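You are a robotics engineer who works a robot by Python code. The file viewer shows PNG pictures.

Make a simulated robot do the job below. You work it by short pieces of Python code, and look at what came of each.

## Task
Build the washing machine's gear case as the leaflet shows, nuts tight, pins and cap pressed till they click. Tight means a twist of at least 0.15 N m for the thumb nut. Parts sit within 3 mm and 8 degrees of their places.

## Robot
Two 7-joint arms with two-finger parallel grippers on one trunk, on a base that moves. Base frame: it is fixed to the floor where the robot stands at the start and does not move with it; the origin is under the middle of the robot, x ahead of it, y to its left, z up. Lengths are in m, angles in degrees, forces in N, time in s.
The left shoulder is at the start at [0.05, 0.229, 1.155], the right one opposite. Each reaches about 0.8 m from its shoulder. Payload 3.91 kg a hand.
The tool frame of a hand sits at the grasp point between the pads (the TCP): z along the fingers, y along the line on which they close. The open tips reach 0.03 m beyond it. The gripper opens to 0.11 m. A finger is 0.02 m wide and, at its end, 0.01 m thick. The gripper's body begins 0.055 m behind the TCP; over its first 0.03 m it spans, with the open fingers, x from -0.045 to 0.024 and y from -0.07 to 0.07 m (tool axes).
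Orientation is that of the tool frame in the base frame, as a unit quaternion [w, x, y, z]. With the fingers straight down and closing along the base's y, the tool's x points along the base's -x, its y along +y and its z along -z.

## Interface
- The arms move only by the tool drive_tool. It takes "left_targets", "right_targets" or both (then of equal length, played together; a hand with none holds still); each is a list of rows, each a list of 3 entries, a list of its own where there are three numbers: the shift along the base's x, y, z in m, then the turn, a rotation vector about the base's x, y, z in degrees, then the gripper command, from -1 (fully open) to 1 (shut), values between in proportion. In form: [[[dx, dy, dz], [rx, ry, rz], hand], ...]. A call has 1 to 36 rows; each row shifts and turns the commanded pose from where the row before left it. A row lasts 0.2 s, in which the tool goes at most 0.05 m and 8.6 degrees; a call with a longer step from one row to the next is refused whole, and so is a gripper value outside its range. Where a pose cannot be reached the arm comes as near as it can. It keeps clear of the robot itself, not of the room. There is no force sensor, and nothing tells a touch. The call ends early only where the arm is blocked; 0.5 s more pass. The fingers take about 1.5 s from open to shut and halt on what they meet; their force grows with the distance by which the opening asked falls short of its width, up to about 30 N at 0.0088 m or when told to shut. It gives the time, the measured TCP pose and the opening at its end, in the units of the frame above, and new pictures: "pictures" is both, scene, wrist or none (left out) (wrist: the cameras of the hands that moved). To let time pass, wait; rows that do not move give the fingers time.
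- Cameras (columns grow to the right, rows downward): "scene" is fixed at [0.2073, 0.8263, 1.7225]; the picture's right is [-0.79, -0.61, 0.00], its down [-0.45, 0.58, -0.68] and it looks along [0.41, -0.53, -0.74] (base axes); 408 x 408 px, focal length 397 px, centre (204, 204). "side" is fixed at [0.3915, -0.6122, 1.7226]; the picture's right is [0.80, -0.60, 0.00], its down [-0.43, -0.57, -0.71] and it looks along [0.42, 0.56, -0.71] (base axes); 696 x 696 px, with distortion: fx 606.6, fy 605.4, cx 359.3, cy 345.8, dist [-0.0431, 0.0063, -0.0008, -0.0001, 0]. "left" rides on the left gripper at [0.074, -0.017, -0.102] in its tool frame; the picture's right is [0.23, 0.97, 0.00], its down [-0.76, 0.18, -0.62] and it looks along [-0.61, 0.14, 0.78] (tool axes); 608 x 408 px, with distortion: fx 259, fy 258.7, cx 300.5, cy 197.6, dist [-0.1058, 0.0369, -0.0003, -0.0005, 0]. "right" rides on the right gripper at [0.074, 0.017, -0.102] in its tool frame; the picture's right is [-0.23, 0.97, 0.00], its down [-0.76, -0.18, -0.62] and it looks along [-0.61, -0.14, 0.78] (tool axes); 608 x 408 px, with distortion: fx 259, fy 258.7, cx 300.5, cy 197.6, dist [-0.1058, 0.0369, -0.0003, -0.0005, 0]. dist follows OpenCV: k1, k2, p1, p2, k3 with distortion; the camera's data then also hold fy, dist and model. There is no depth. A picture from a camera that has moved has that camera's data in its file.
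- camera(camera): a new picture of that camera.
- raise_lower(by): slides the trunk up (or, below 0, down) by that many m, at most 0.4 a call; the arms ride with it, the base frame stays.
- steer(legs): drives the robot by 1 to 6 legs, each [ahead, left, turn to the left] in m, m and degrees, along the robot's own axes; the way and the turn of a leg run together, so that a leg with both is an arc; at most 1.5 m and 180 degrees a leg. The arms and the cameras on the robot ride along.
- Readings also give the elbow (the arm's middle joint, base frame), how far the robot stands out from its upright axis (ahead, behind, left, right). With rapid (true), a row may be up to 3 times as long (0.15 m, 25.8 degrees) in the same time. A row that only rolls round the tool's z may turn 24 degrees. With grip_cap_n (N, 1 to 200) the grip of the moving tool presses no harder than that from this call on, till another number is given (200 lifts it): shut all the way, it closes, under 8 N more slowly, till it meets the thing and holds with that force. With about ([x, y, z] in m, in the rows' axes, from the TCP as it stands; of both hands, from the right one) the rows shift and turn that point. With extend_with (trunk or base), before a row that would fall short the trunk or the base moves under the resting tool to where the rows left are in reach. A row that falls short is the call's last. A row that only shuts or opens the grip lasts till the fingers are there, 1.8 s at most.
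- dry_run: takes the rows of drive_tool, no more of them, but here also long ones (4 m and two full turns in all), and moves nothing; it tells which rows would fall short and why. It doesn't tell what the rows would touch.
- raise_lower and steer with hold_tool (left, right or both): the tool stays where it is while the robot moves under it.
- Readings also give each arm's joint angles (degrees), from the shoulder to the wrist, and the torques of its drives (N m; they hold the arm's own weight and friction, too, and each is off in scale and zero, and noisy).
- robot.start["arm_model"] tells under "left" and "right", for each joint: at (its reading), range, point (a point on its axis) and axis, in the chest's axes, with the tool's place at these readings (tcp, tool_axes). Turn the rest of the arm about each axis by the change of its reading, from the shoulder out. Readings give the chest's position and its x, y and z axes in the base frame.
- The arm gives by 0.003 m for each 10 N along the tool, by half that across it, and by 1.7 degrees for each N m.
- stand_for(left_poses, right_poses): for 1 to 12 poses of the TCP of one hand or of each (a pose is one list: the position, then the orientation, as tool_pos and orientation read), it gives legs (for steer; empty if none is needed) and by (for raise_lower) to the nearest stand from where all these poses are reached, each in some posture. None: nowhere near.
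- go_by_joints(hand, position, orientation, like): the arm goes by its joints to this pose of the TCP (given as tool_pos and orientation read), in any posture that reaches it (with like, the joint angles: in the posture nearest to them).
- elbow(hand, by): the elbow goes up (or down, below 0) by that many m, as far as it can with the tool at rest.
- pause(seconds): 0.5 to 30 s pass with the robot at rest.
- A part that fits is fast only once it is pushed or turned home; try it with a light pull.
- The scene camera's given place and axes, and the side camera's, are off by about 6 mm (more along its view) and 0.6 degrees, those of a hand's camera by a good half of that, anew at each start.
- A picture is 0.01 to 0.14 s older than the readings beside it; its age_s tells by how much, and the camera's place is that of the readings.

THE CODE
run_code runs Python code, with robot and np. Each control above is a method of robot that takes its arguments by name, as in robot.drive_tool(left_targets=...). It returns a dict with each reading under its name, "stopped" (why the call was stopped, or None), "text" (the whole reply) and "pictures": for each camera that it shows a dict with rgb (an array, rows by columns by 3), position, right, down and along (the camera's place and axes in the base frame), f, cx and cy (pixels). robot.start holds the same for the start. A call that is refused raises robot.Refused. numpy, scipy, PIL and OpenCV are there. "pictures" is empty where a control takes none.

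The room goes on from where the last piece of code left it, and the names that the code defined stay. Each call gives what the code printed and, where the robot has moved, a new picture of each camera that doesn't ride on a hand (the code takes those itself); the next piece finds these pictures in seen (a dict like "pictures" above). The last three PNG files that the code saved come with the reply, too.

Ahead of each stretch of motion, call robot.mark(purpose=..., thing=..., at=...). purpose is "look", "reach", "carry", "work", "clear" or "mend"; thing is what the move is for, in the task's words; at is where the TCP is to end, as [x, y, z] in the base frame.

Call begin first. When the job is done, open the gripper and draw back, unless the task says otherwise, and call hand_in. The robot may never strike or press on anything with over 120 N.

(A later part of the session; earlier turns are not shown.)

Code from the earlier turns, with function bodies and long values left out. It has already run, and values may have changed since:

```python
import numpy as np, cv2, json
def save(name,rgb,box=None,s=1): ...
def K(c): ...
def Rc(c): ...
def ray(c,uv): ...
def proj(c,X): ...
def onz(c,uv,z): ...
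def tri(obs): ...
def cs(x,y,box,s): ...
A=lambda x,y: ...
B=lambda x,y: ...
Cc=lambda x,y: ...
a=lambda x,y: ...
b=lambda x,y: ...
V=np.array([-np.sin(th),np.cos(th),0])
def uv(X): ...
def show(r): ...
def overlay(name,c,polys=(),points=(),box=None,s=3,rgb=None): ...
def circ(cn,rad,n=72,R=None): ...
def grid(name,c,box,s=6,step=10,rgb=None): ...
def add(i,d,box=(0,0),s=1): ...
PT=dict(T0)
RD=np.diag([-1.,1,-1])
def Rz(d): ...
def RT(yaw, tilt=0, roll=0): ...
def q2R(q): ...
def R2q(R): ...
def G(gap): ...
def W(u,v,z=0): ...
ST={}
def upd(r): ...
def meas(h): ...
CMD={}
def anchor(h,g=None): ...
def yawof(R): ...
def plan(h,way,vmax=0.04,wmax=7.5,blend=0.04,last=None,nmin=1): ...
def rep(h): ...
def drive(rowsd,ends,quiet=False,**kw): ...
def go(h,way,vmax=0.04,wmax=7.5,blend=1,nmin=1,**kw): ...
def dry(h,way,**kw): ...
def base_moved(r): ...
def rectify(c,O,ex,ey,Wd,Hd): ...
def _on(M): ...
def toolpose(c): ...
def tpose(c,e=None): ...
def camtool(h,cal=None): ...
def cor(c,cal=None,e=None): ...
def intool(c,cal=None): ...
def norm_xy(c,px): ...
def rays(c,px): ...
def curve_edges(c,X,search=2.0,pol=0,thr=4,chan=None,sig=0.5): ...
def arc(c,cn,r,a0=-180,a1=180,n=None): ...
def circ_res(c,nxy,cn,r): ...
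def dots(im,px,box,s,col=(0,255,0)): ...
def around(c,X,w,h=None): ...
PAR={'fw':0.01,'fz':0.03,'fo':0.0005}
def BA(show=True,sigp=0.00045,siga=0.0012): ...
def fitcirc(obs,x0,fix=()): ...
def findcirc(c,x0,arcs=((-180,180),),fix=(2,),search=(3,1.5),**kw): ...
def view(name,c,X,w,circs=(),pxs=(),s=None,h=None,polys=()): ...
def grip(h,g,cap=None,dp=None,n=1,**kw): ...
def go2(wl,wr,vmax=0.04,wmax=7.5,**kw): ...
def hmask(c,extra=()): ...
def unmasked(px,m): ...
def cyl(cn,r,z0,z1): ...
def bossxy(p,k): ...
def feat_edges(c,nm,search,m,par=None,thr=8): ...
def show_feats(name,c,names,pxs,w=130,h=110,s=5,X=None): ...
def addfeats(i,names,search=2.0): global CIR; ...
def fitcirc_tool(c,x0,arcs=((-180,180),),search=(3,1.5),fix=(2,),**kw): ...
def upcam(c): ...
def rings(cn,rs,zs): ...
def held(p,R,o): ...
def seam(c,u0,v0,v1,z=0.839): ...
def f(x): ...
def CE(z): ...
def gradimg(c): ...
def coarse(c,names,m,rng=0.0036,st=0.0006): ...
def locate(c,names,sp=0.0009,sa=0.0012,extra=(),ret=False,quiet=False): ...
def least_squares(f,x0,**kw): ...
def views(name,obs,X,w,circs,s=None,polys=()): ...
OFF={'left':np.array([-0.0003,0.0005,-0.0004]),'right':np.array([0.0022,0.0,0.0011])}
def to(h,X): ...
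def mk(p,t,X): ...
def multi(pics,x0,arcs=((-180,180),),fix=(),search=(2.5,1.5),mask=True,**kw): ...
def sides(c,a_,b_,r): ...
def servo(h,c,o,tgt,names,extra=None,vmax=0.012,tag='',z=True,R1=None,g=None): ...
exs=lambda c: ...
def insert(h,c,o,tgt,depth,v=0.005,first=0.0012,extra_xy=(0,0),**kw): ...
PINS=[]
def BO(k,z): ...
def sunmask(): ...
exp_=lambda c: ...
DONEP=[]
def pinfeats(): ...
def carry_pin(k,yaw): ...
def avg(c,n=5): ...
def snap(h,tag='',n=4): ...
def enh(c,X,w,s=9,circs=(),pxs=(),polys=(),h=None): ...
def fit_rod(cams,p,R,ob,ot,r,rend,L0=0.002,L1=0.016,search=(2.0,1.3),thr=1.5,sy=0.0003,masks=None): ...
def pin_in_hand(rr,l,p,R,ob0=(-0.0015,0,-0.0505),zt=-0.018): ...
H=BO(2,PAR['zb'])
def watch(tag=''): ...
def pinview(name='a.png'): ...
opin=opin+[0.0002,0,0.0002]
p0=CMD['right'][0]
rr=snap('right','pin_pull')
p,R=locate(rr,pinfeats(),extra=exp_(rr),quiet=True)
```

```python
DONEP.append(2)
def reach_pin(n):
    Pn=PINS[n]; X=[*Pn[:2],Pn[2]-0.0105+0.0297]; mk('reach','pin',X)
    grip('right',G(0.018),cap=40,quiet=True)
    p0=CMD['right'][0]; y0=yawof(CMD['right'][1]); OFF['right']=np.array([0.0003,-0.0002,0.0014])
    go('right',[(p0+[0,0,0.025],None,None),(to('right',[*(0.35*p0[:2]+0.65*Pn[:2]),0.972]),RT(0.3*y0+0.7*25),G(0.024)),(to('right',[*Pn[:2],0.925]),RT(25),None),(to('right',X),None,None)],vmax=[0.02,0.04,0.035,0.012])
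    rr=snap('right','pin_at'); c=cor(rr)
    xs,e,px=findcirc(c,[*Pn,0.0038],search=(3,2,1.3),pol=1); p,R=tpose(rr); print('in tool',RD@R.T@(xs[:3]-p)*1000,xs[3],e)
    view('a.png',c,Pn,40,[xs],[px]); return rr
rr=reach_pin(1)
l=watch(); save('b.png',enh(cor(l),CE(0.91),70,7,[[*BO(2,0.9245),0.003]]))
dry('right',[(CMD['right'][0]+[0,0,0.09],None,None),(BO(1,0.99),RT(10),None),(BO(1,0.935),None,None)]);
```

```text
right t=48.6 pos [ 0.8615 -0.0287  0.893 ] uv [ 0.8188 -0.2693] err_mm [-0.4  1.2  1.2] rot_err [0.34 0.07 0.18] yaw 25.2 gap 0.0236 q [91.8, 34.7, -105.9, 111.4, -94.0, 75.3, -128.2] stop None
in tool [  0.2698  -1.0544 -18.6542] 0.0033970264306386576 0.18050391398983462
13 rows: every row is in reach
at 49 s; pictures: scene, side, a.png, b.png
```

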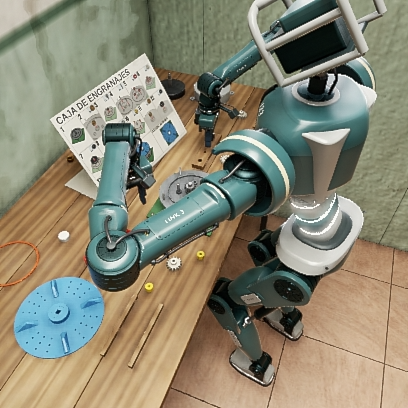

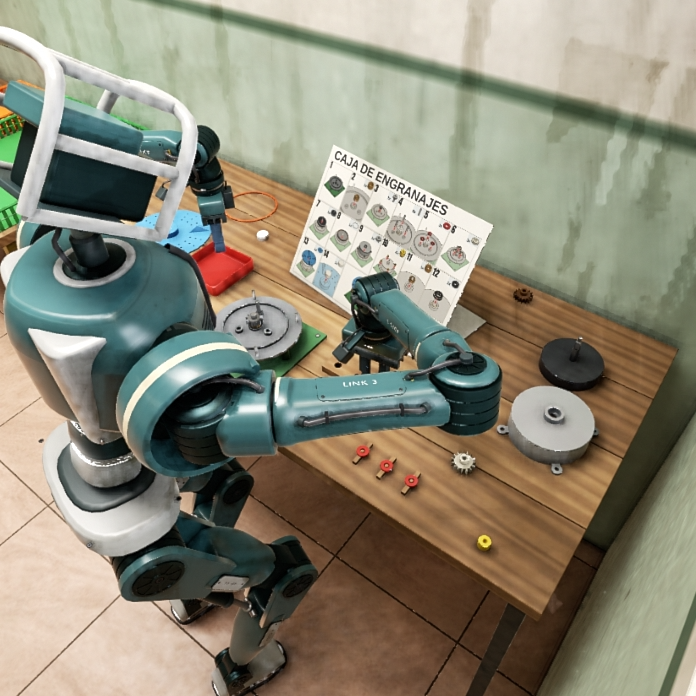

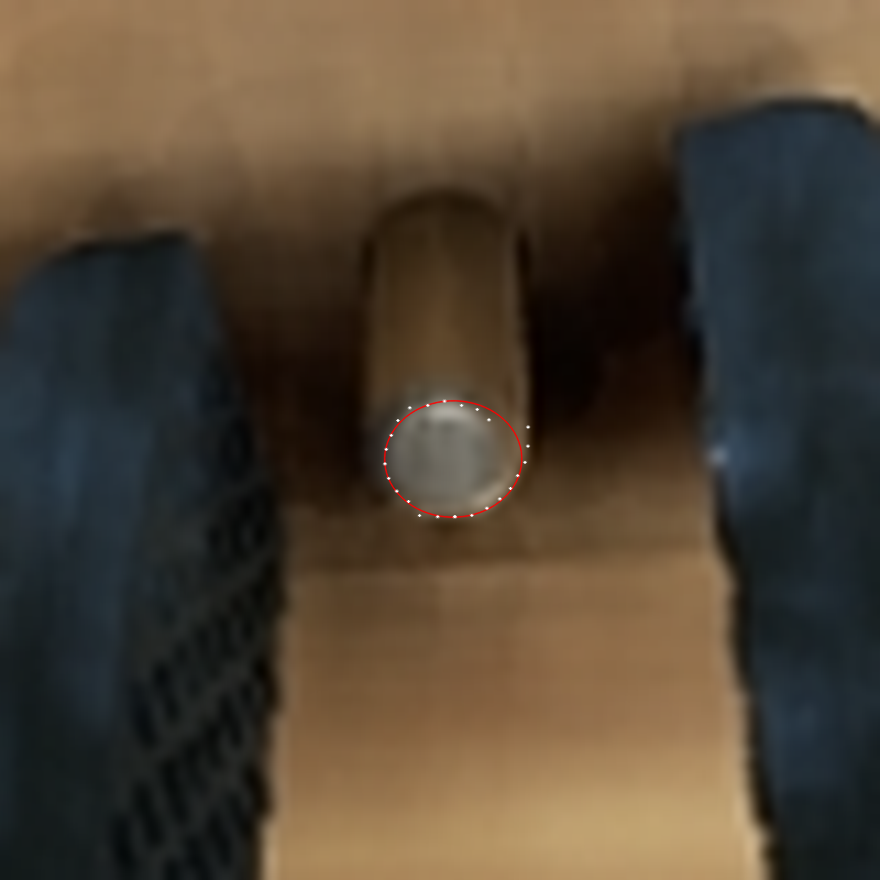

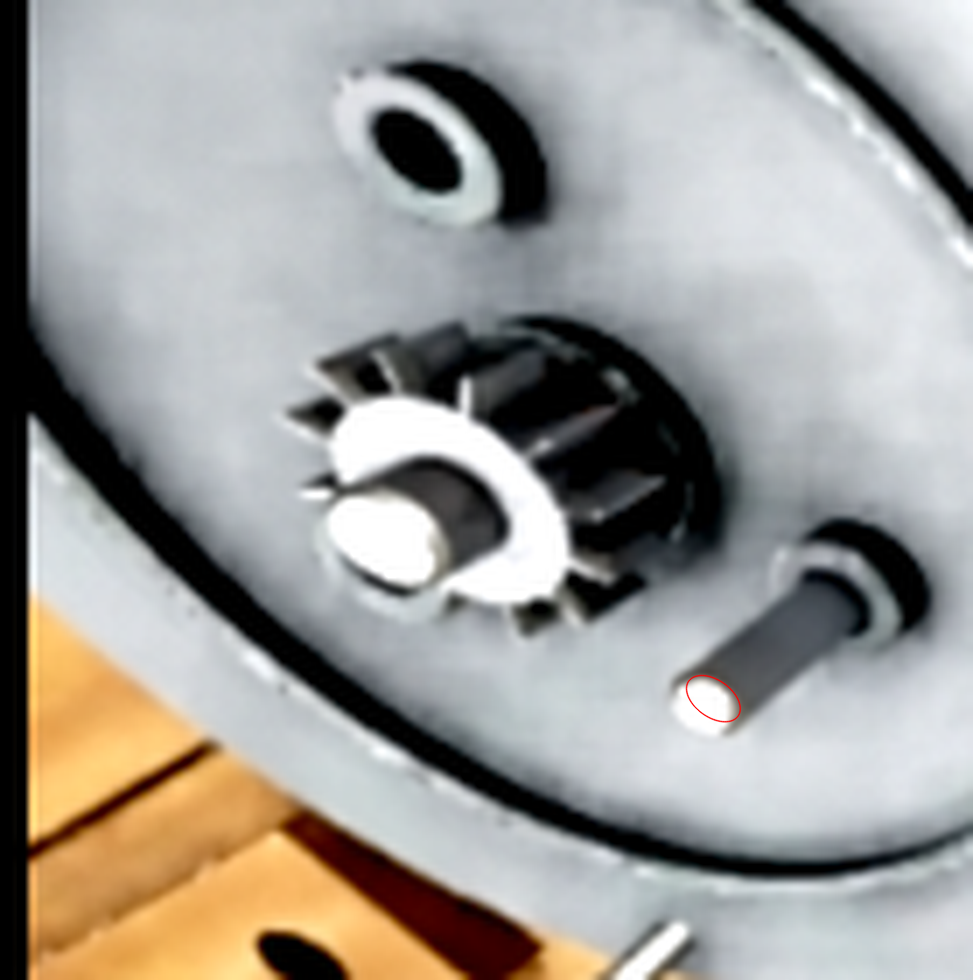

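```python
def carry_pin(k,yaw,dy=0):
    grip('right',1,cap=40,dp=CMD['right'][1]@np.array([0,dy,0]) if abs(dy)>0.0005 else None,quiet=True)
    mk('carry','pin',BO(k,0.945)); p0=CMD['right'][0]; T=BO(k,0.9655); OFF['right']=np.array([0.0013,0.0008,0.0007])
    go('right',[(p0+[0,0,0.02],None,None),(p0+[0,0,0.07],None,None),(to('right',[*(0.55*p0[:2]+0.45*T[:2]),0.995]),RT(0.5*(yaw+25)),None),(to('right',[*T[:2],0.992]),RT(yaw),None),(to('right',T),None,None)],vmax=[0.012,0.035,0.04,0.04,0.015])
    rr=snap('right','pin_over',6); l=snap('left','pin_over',6)
    p,R=locate(rr,pinfeats(),extra=exp_(rr),quiet=True); OFF['right']=p-rr['cp']
    locate(l,pinfeats(),extra=exp_(rr),quiet=True)
    return rr,l,p,R
rr,l,p,R=carry_pin(1,8,-0.001); H=BO(1,PAR['zb']); LW=l['i']
def pin_in_hand(rr,l,p,R,ob0=(-0.0005,-0.0002,-0.0515),zt=-0.019):
    ot=np.array([ob0[0]*0,-0.0002,zt]); z=np.zeros((408,608),bool)
    ob,e,D=fit_rod([cor(rr),cor(l)],p,R,ob0,ot,0.004,0.0036,L1=0.008,masks=[hmask(rr),z],search=(2.2,1.5,1.2)); print('end',ob*1000,e)
    t=held(p,R,ob); top=held(p,R,ot)
    save('a.png',np.hstack([enh(c,t+[0,0,0.006],30,11,[[*t,0.0036],[*H,PAR['rh']],[*top,0.003]],[*S_,E_],sides(c,t,top,0.004)) for c,S_,E_ in D]))
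    return ob,ot
opin,otop=pin_in_hand(rr,l,p,R)
```

```text
right t=52.8 pos [0.7155 0.217  0.966 ] uv [0.7476 0.0075] err_mm [0.3 0.1 1.2] rot_err [-0.02  0.23  0.02] yaw 8.0 gap 0.0067 q [101.1, -11.8, -97.1, 101.1, -80.8, 78.7, -76.7] stop None
locate 47 e [-0.1 -0.1 -0.4] [-0.02 -0.02 -0.01] pose-cmd [1.17 0.06 0.47] 
locate 48 e [-0.5  1.   0.6] [-0.04  0.04  0.03] pose-cmd [-0.57  0.88  0.09] 
end [ -1.6595   0.2867 -52.0394] 0.13474449803998598
at 53 s; pictures: scene, side, a.png
```

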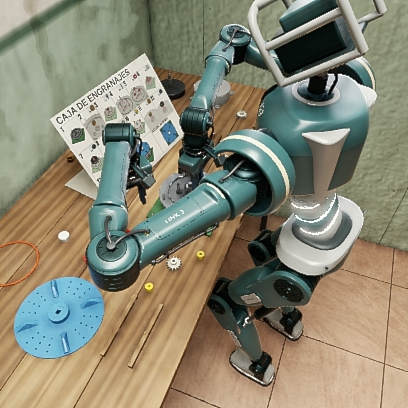

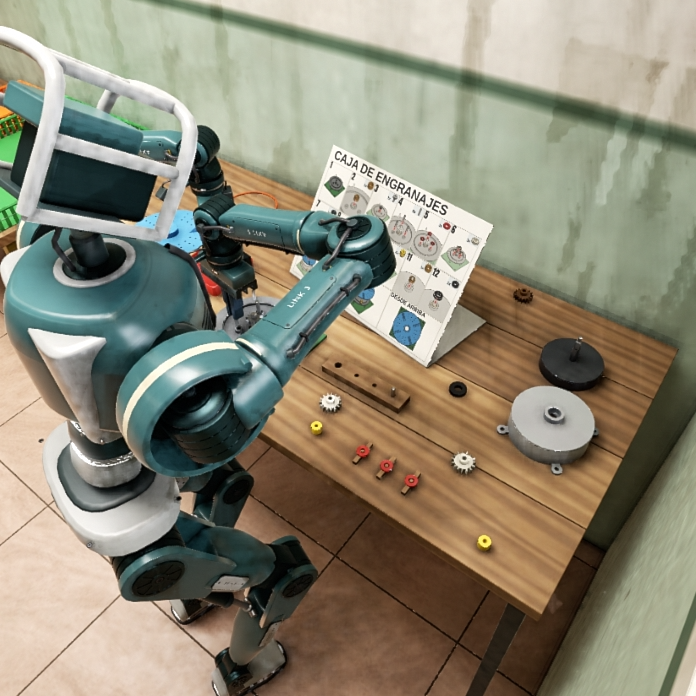

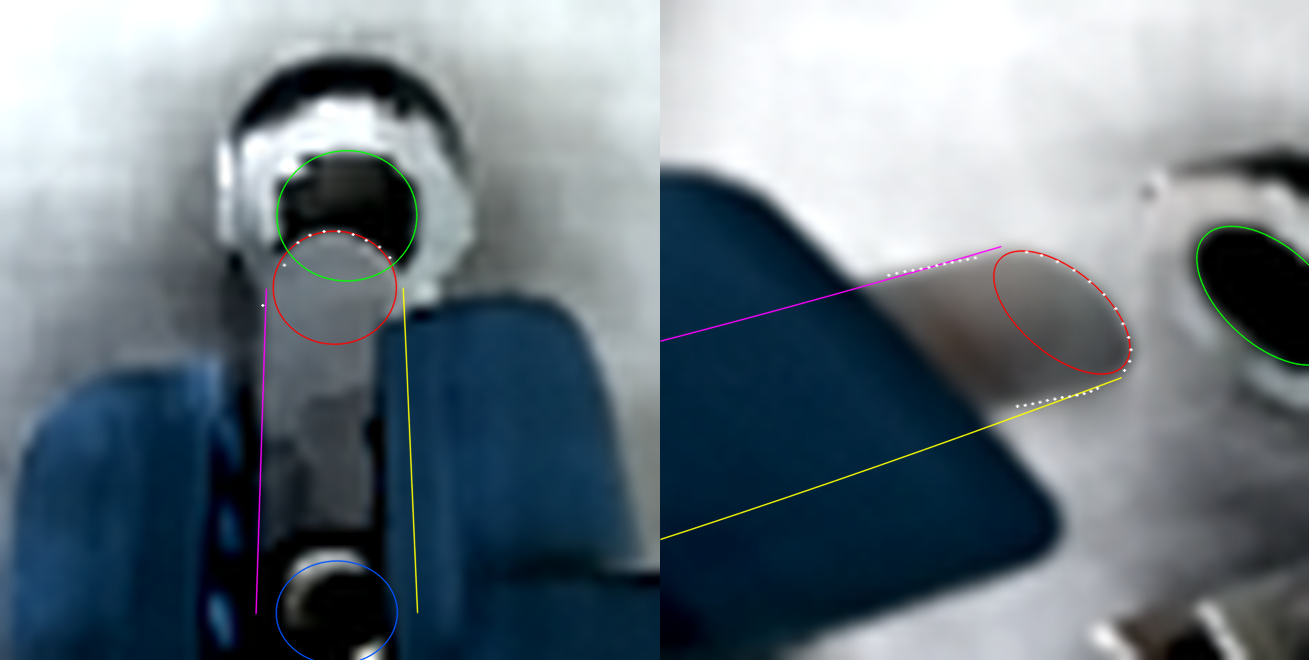

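```python
otop[0]=-0.001
rr=servo('right',rr,opin,H+[0,0,0.003],pinfeats(),exp_); p,R=tpose(rr); l=watch(); pinview()
```

```text
locate 49 e [0.3 0.4 0.2] [-0.03 -0.04 -0.  ] pose-cmd [ 1.7  -0.26  0.41] 
  off mm [ 0.36 -0.39 -0.05] gap 0.0067 t 53.6
at 54 s; pictures: scene, side, a.png
```

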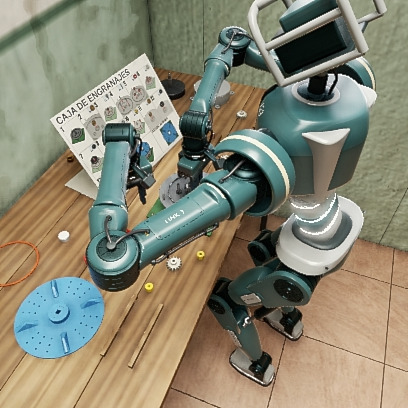

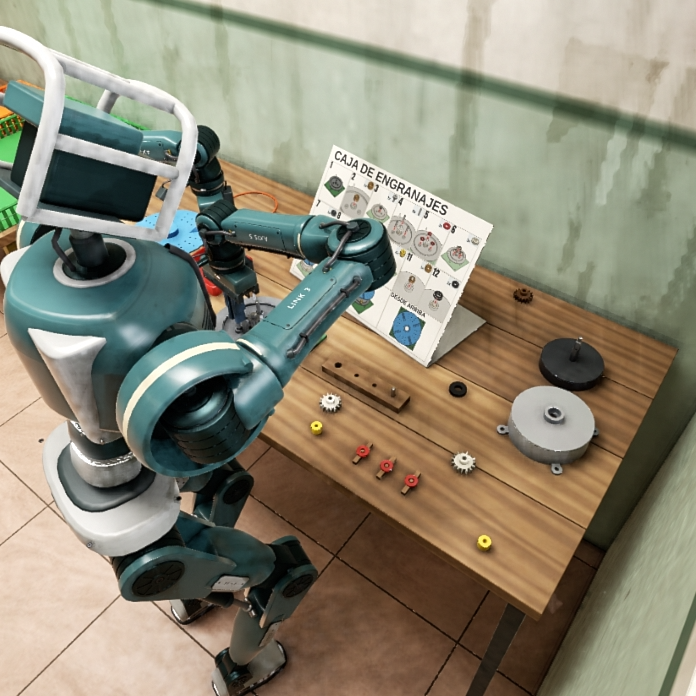

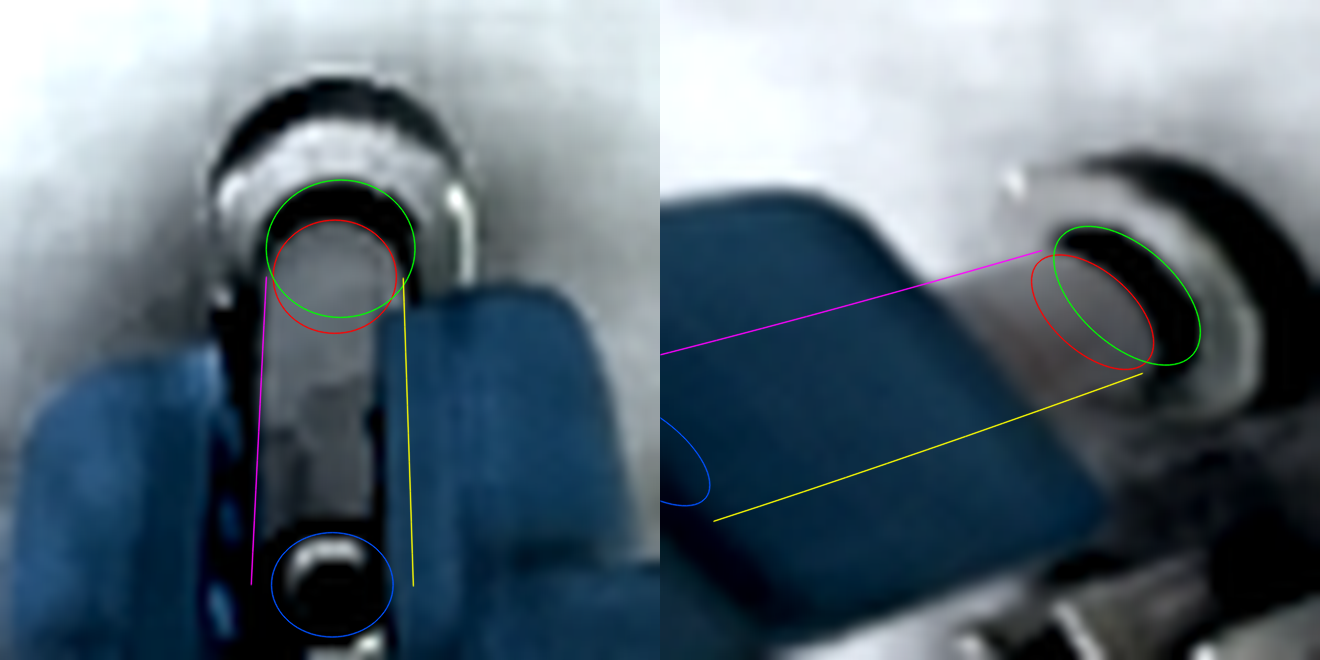

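```python
def press_pin(k):
    global rr,l,p,R
    mk('work','pin',BO(k,0.944))
    insert('right',rr,opin,H,0.0066+0.0075,v=0.003,first=0.0008)
    rr=snap('right','pin_press'); p,R=locate(rr,pinfeats(),extra=exp_(rr),quiet=True); l=watch()
    print('end',(held(p,R,opin)-H)*1000,ST['right_joint torques']); pinview()
press_pin(1)
```

```text
right t=55.5 pos [0.7173 0.2171 0.9431] uv [0.7494 0.0071] err_mm [ 0.5 -0.9  6.7] rot_err [-0.22 -0.13  0.02] yaw 8.0 gap 0.007 q [99.1, -12.7, -99.9, 100.2, -83.1, 77.0, -76.8] stop None
locate 51 e [-0.5  0.7 -0. ] [-0.02 -0.04  0.  ] pose-cmd [1.35 0.43 6.46] 
end [ 0.0055  0.5294 -8.0652] [6.38, -1.33, 2.02, -0.24, -0.24, -1.03, 0.06]
at 56 s; pictures: scene, side, a.png
```

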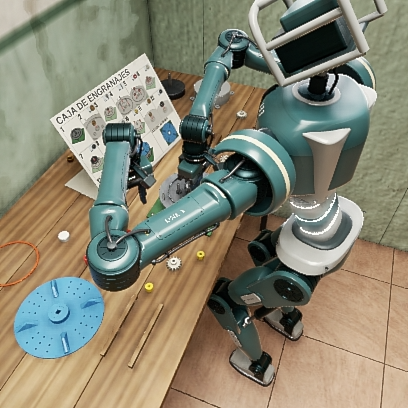

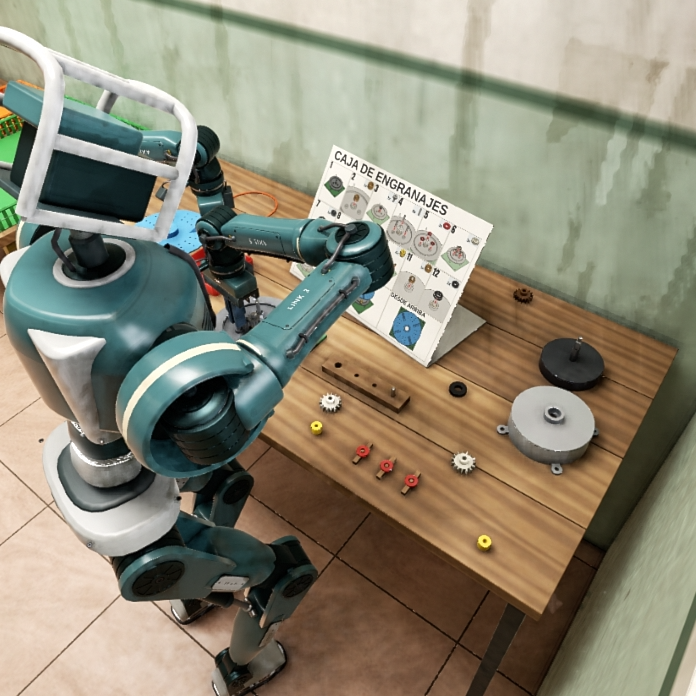

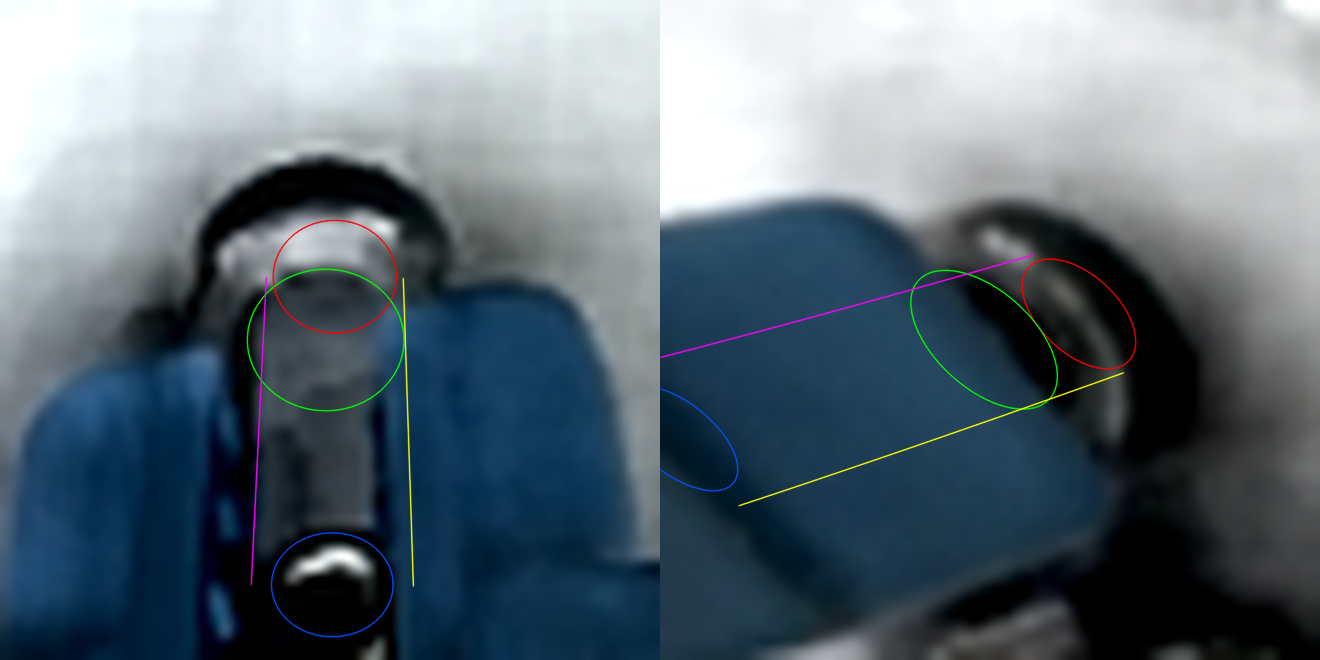

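```python
def pull_pin():
    global rr,l,p,R
    before=rr; p0=CMD['right'][0]; give=(tpose(rr)[0]-rr['cp'])[2]-OFF['right'][2]
    go('right',[(p0+[0,0,give],None,None)],vmax=0.005,quiet=True)
    go('right',[(p0+[0,0,give+0.005],None,None)],vmax=0.002,grip_cap_n=3)
    rr=snap('right','pin_pull'); p,R=locate(rr,pinfeats(),extra=exp_(rr),quiet=True)
    print('hand rose',(p-tpose(before)[0])*1000,ST['right_joint torques'])
    save('a.png',np.hstack([enh(upcam(c),[0,0,-0.028],30,11,[[*otop,0.003]]) for c in(before,rr)]))
pull_pin()
```

```text
right t=57.7 pos [0.7166 0.2191 0.9481] uv [0.7493 0.0092] err_mm [-0.2  1.1  0.6] rot_err [0.11 0.01 0.15] yaw 8.1 gap 0.008 q [99.5, -12.6, -99.3, 100.5, -82.9, 77.2, -76.5] stop None
locate 53 e [ 0.5  0.2 -0.6] [-0.02 -0.03 -0.  ] pose-cmd [ 0.73  1.53 -0.38] 
hand rose [-0.6187  1.1039  4.2006] [11.95, 0.78, 8.22, -0.92, 0.03, -0.19, -0.02]
at 58 s; pictures: scene, side, a.png
```

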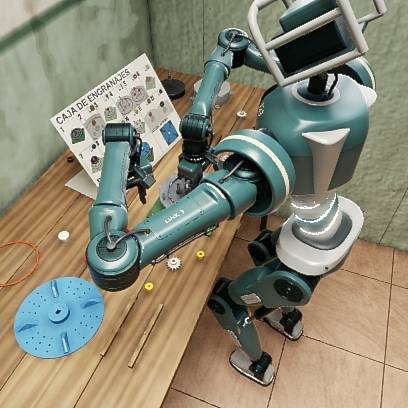

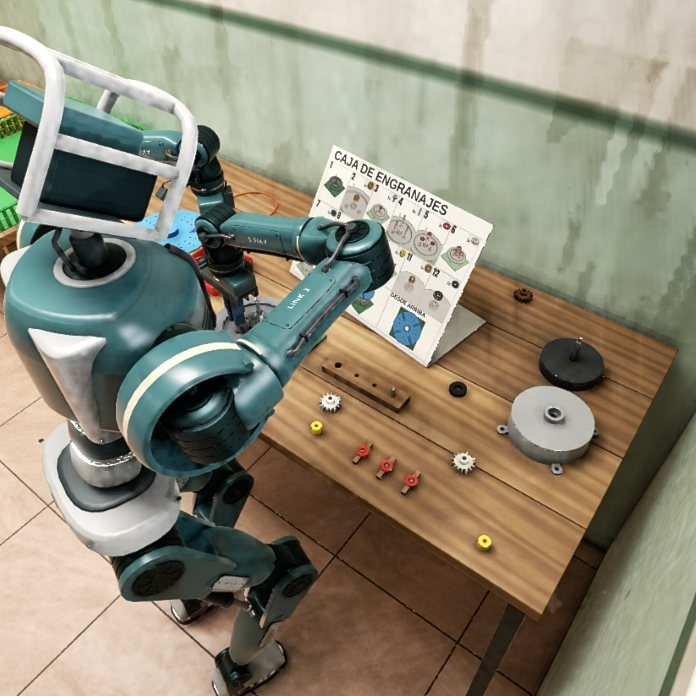

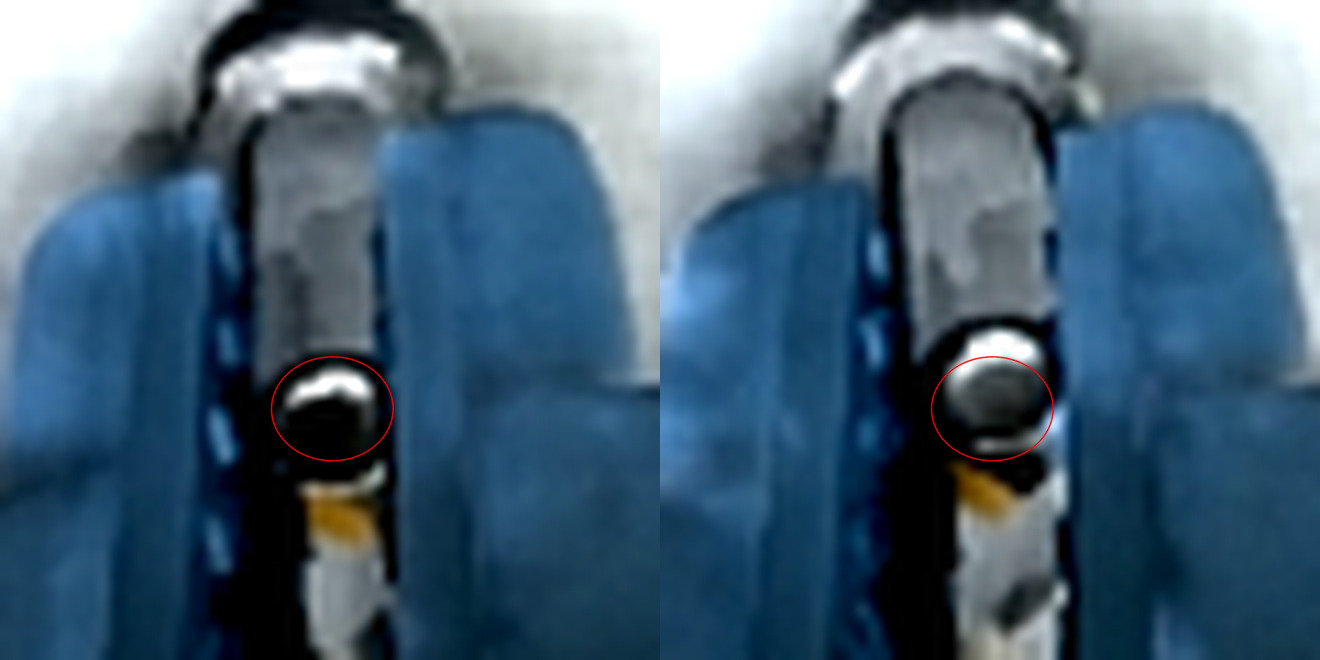

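```python
DONEP.append(1)
rr=reach_pin(2)
dry('right',[(CMD['right'][0]+[0,0,0.09],None,None),(BO(3,0.99),RT(80),None),(BO(3,0.935),None,None)]);
```

```text
right t=61.8 pos [ 0.8748 -0.0696  0.8907] uv [ 0.8201 -0.3123] err_mm [ 0.7  1.1 -1. ] rot_err [ 0.09  0.14 -0.29] yaw 24.7 gap 0.0237 q [93.4, 40.5, -108.2, 110.4, -93.1, 74.1, -134.7] stop None
in tool [ -1.6253   1.2157 -16.7055] 0.0034305134532577487 0.354784050675104
13 rows: every row is in reach
at 62 s; pictures: scene, side, a.png
```

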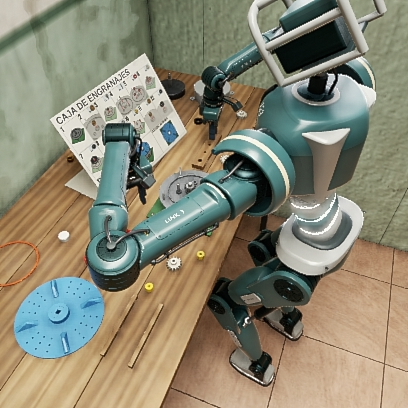

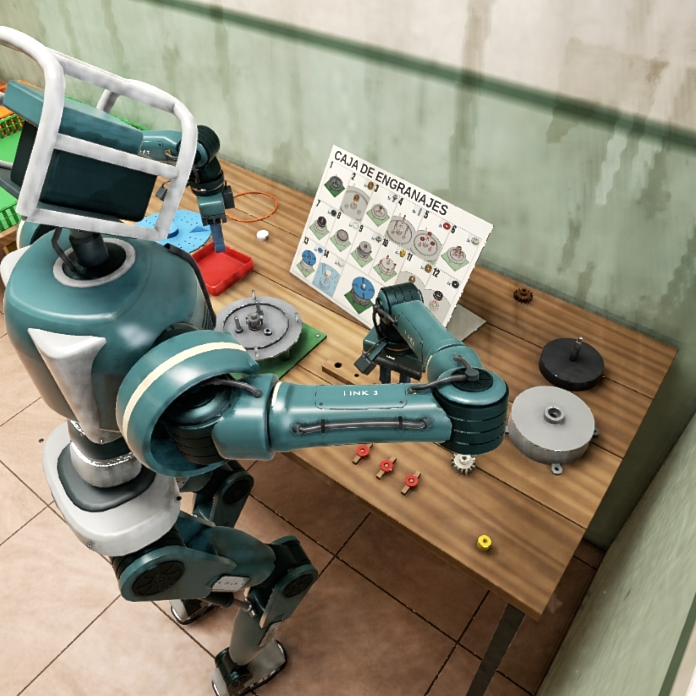

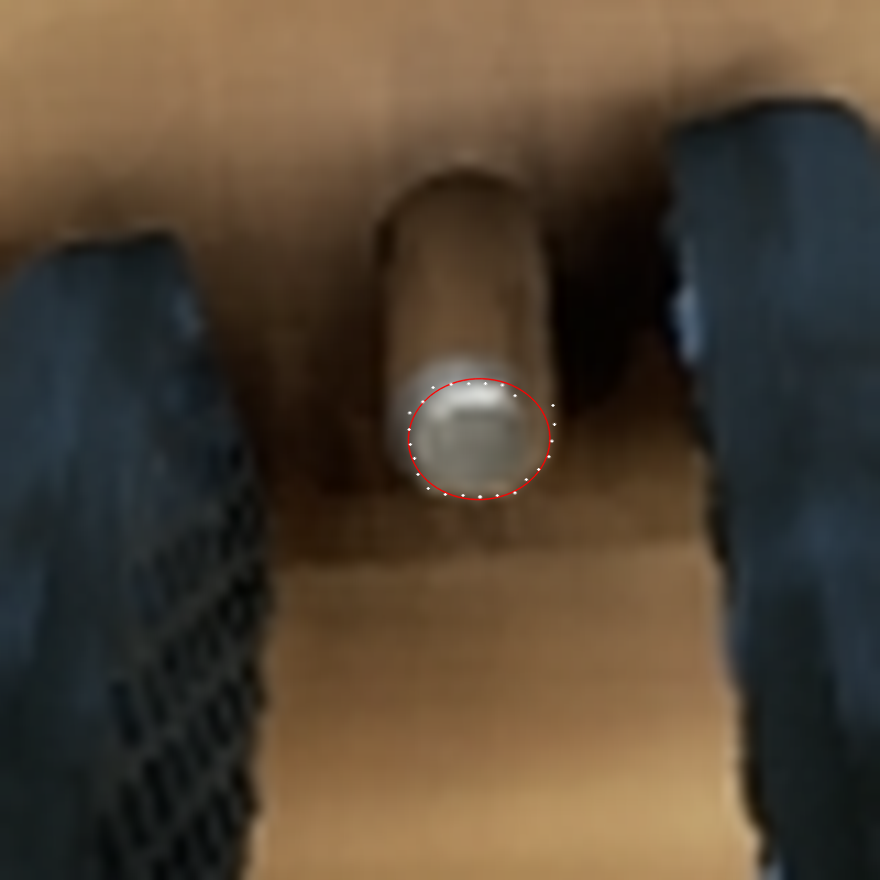

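```python
rr,l,p,R=carry_pin(3,80,0.0009); H=BO(3,PAR['zb']); LW=l['i']
opin,otop=pin_in_hand(rr,l,p,R,ob0=(-0.0017,0,-0.0502),zt=-0.0175)
```

```text
right t=65.8 pos [0.7565 0.1765 0.9649] uv [ 0.7756 -0.0429] err_mm [-1.2 -0.2  0.1] rot_err [0.   0.   0.18] yaw 80.2 gap 0.0069 q [99.4, -2.8, -97.1, 103.8, -82.5, 80.4, -154.8] stop None
locate 55 e [0.2 0.9 0.6] [-0.   -0.03  0.02] pose-cmd [-0.69  2.18 -0.06] 
locate 56 e [ 0.   1.5 -0.2] [-0.06  0.03  0.04] pose-cmd [-0.76  0.9   0.37] 
end [ -2.2259   0.246  -51.5923] 0.316206833030017
at 66 s; pictures: scene, side, a.png
```

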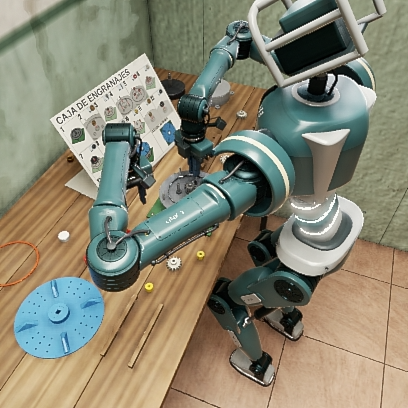

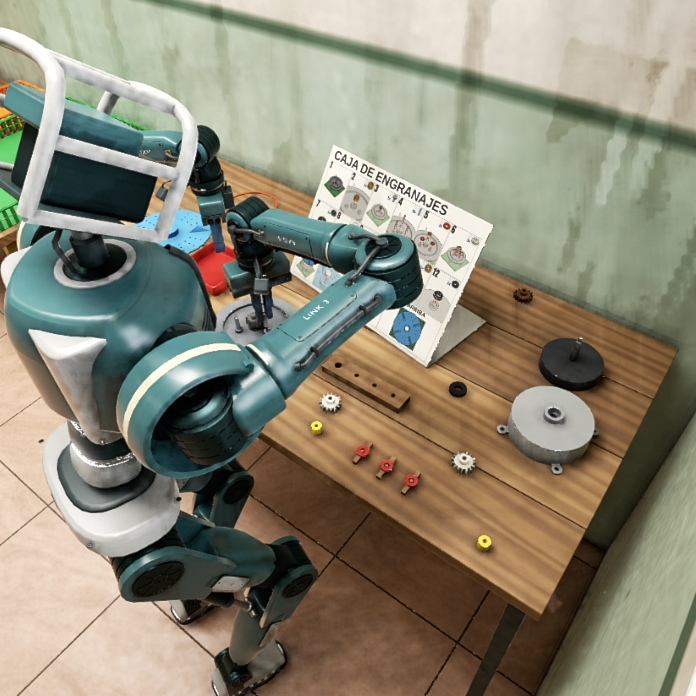

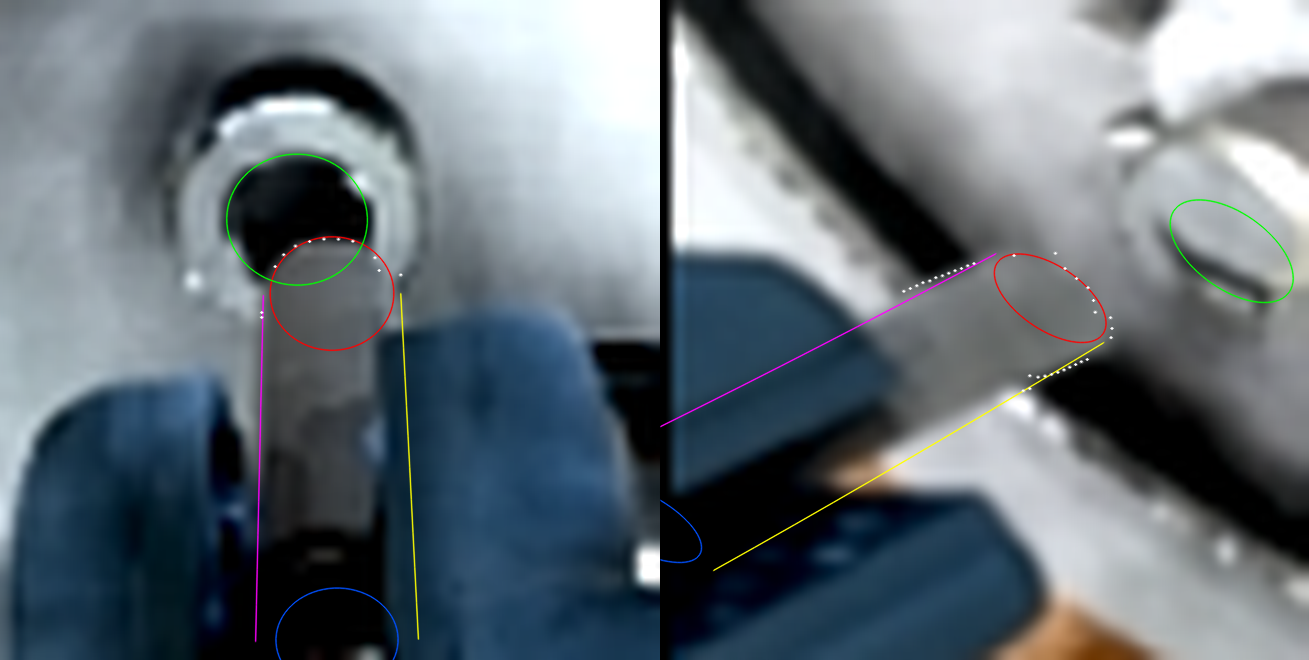

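```python
opin[1]=-0.0001; otop=np.array([-0.0017,-0.0002,-0.0186])
rr=servo('right',rr,opin,H+[0,0,0.003],pinfeats(),exp_); p,R=tpose(rr); l=watch(); pinview()
```

```text
locate 57 e [-0.  -0.4 -0.7] [-0.03 -0.01  0.02] pose-cmd [-0.27  1.82  0.28] 
  off mm [ 0.37 -0.3   0.34] gap 0.0069 t 66.5
at 67 s; pictures: scene, side, a.png
```

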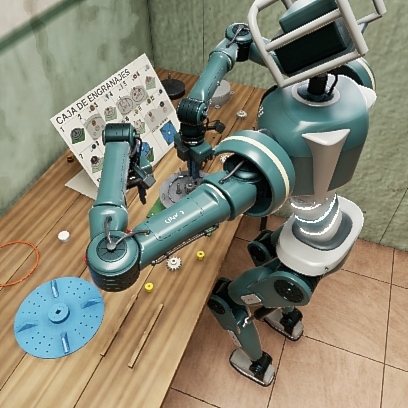

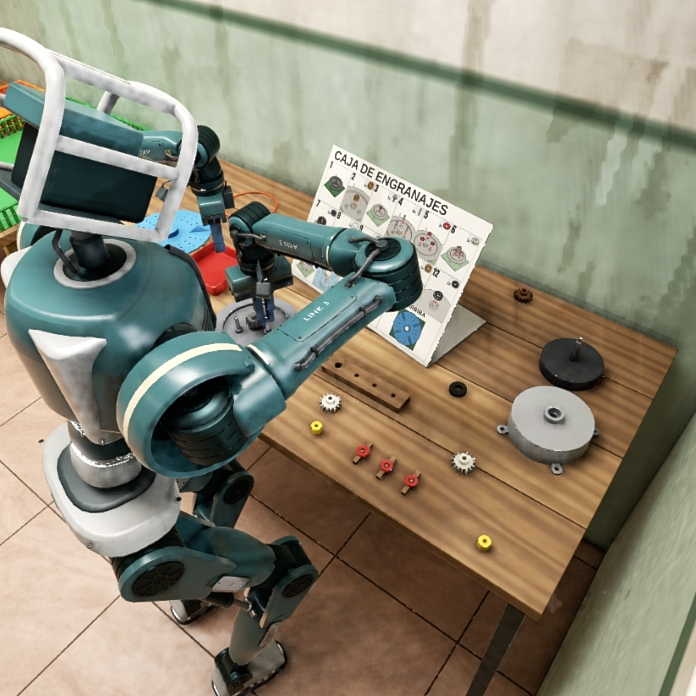

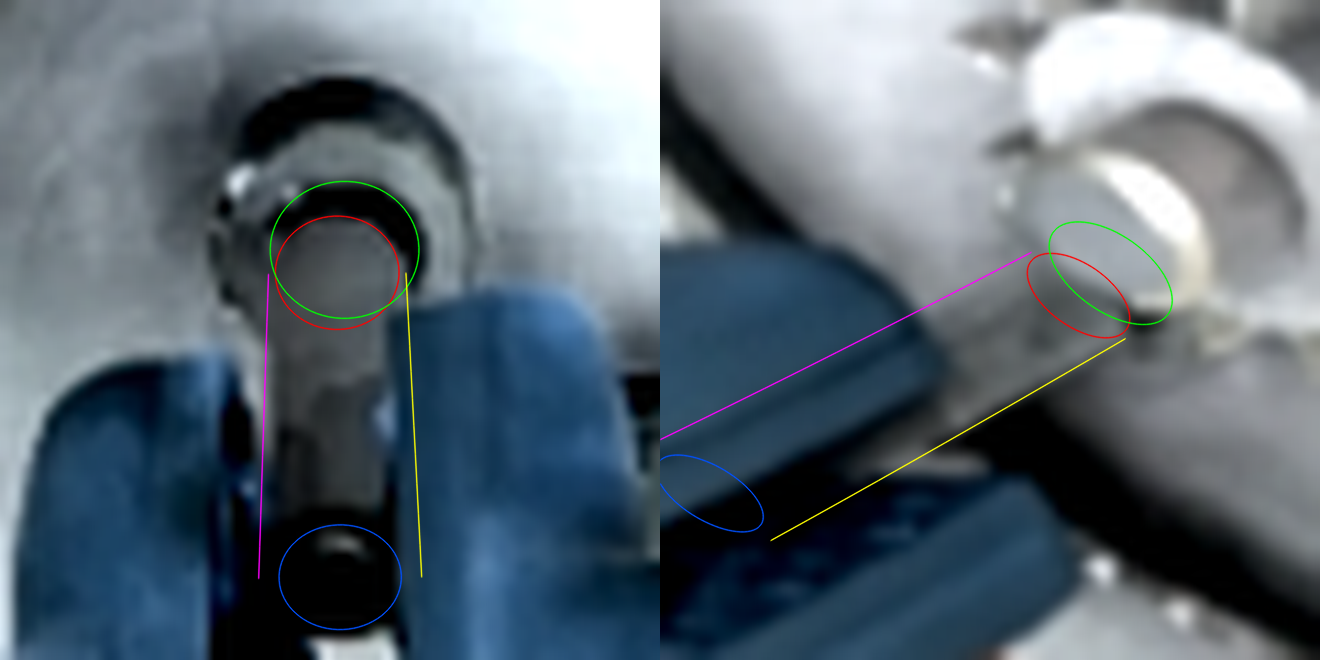

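```python
press_pin(3)
depth=(held(p,R,opin)-H)[2]
if depth<-0.006: pull_pin()
```

```text
right t=68.5 pos [0.758  0.1791 0.9453] uv [ 0.7778 -0.0408] err_mm [-1.6  1.3  9.2] rot_err [0.   0.   0.18] yaw 80.2 gap 0.007 q [97.2, -3.4, -99.5, 102.8, -84.9, 78.8, -155.1] stop None
locate 59 e [ 1.1  0.4 -1.2] [-0.01 -0.02  0.03] pose-cmd [-0.14  1.99  7.14] 
end [ 0.2215  0.1257 -7.2386] [8.14, -0.05, 2.5, -1.0, -0.56, -0.36, -0.05]
right t=70.1 pos [0.7596 0.1779 0.9469] uv [ 0.779  -0.0424] err_mm [-0.   0.1 -1.1] rot_err [0.1  0.24 0.18] yaw 80.2 gap 0.0079 q [97.5, -2.8, -99.0, 103.3, -84.5, 79.0, -155.2] stop None
locate 61 e [ 0.6 -0.  -0.4] [ 0.   -0.04  0.01] pose-cmd [ 0.42  0.32 -1.49] 
hand rose [ 0.5572 -1.6614  3.2258] [13.29, 2.17, 7.78, -1.38, -0.25, 0.38, -0.03]
at 70 s; pictures: scene, side, a.png
```

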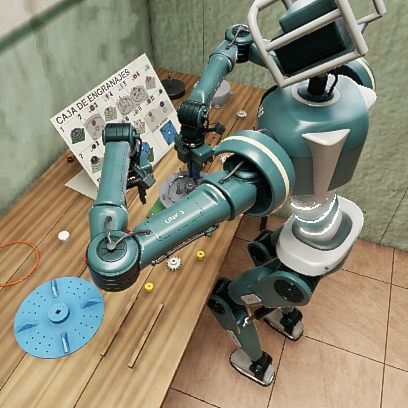

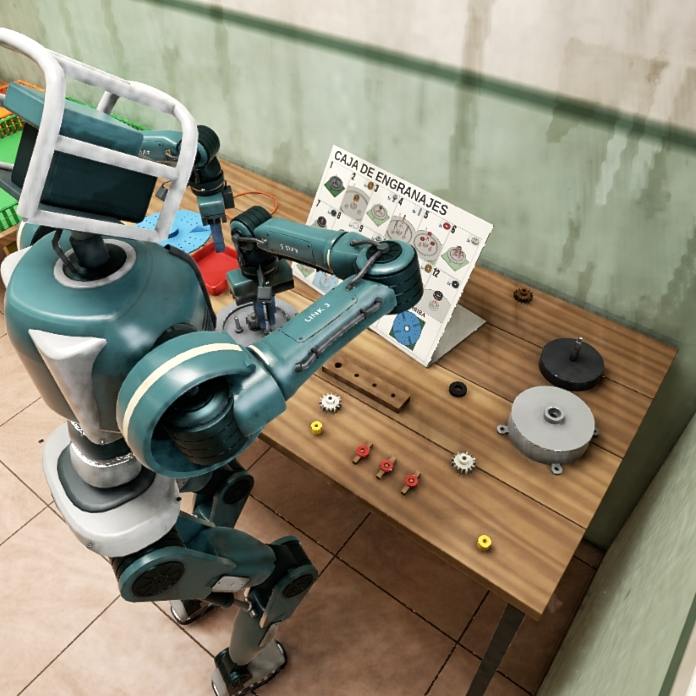

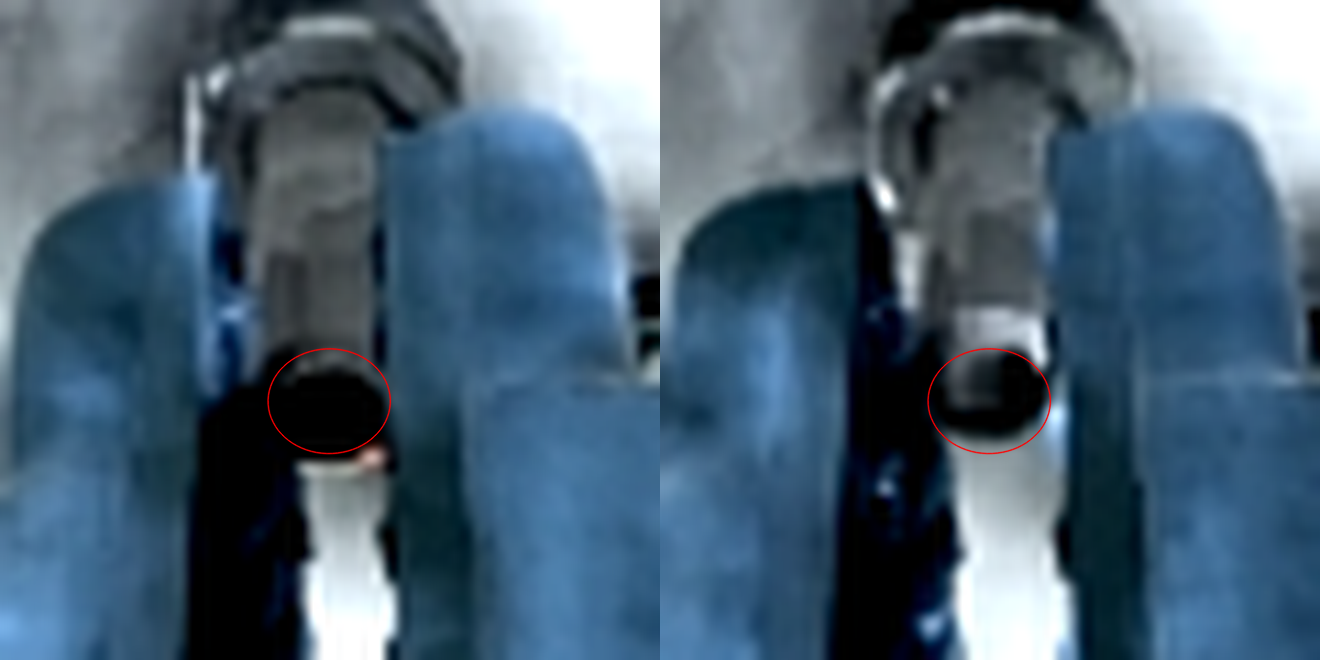

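```python
DONEP.append(3)
WS=[]
for k in range(3):
    X0=PT['wash3']+V*0.0425*(2-k)
    x,e,obs=multi([4,5,7],[*X0,0.011],search=(3,2,1.3),chan=[1,-1,0],pol=1); WS.append(x[:3]); print(x,e,uv(x[:3]),len(obs))
mk('reach','washer',[*WS[0][:2],0.877])
grip('right',G(0.018),cap=40,quiet=True)
p0=CMD['right'][0]; OFF['right']=np.array([0.0005,0,0.001])
go('right',[(p0+[0,0,0.025],None,None),(to('right',[*(0.4*p0[:2]+0.6*WS[0][:2]),0.975]),RT(40),G(0.03)),(to('right',[*WS[0][:2],0.915]),RT(16.5),G(0.038))],vmax=[0.02,0.04,0.03])
rr=snap('right','wash_pre'); save('r.png',rr['rgb'],None,2)
view('a.png',cor(rr),WS[1],110,[[*w,0.011] for w in WS],s=6,h=60)
l=watch(); save('b.png',enh(cor(l),CE(0.91),70,7,[[*BO(k,0.9255),0.003] for k in(1,2,3)]))
```

```text
[ 0.7757 -0.2249  0.8459  0.0889] 0.4927525922003938 [ 0.6814 -0.4335  0.8459] 3
[ 0.7718 -0.1806  0.8496  0.0111] 0.29151996435692873 [ 0.6901 -0.3899  0.8496] 3
[ 0.7858 -0.2277  0.8512  0.0111] 0.20379645489944095 [ 0.6903 -0.4391  0.8512] 2
right t=75.5 pos [ 0.7742 -0.2249  0.9163] uv [ 0.68   -0.4332] err_mm [-1.  -0.   2.3] rot_err [-0.03  0.23  0.18] yaw 16.7 gap 0.037 q [99.6, 80.2, -112.1, 133.2, -97.3, 79.8, -143.3] stop None
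at 76 s; pictures: scene, side, r.png, a.png, b.png
```

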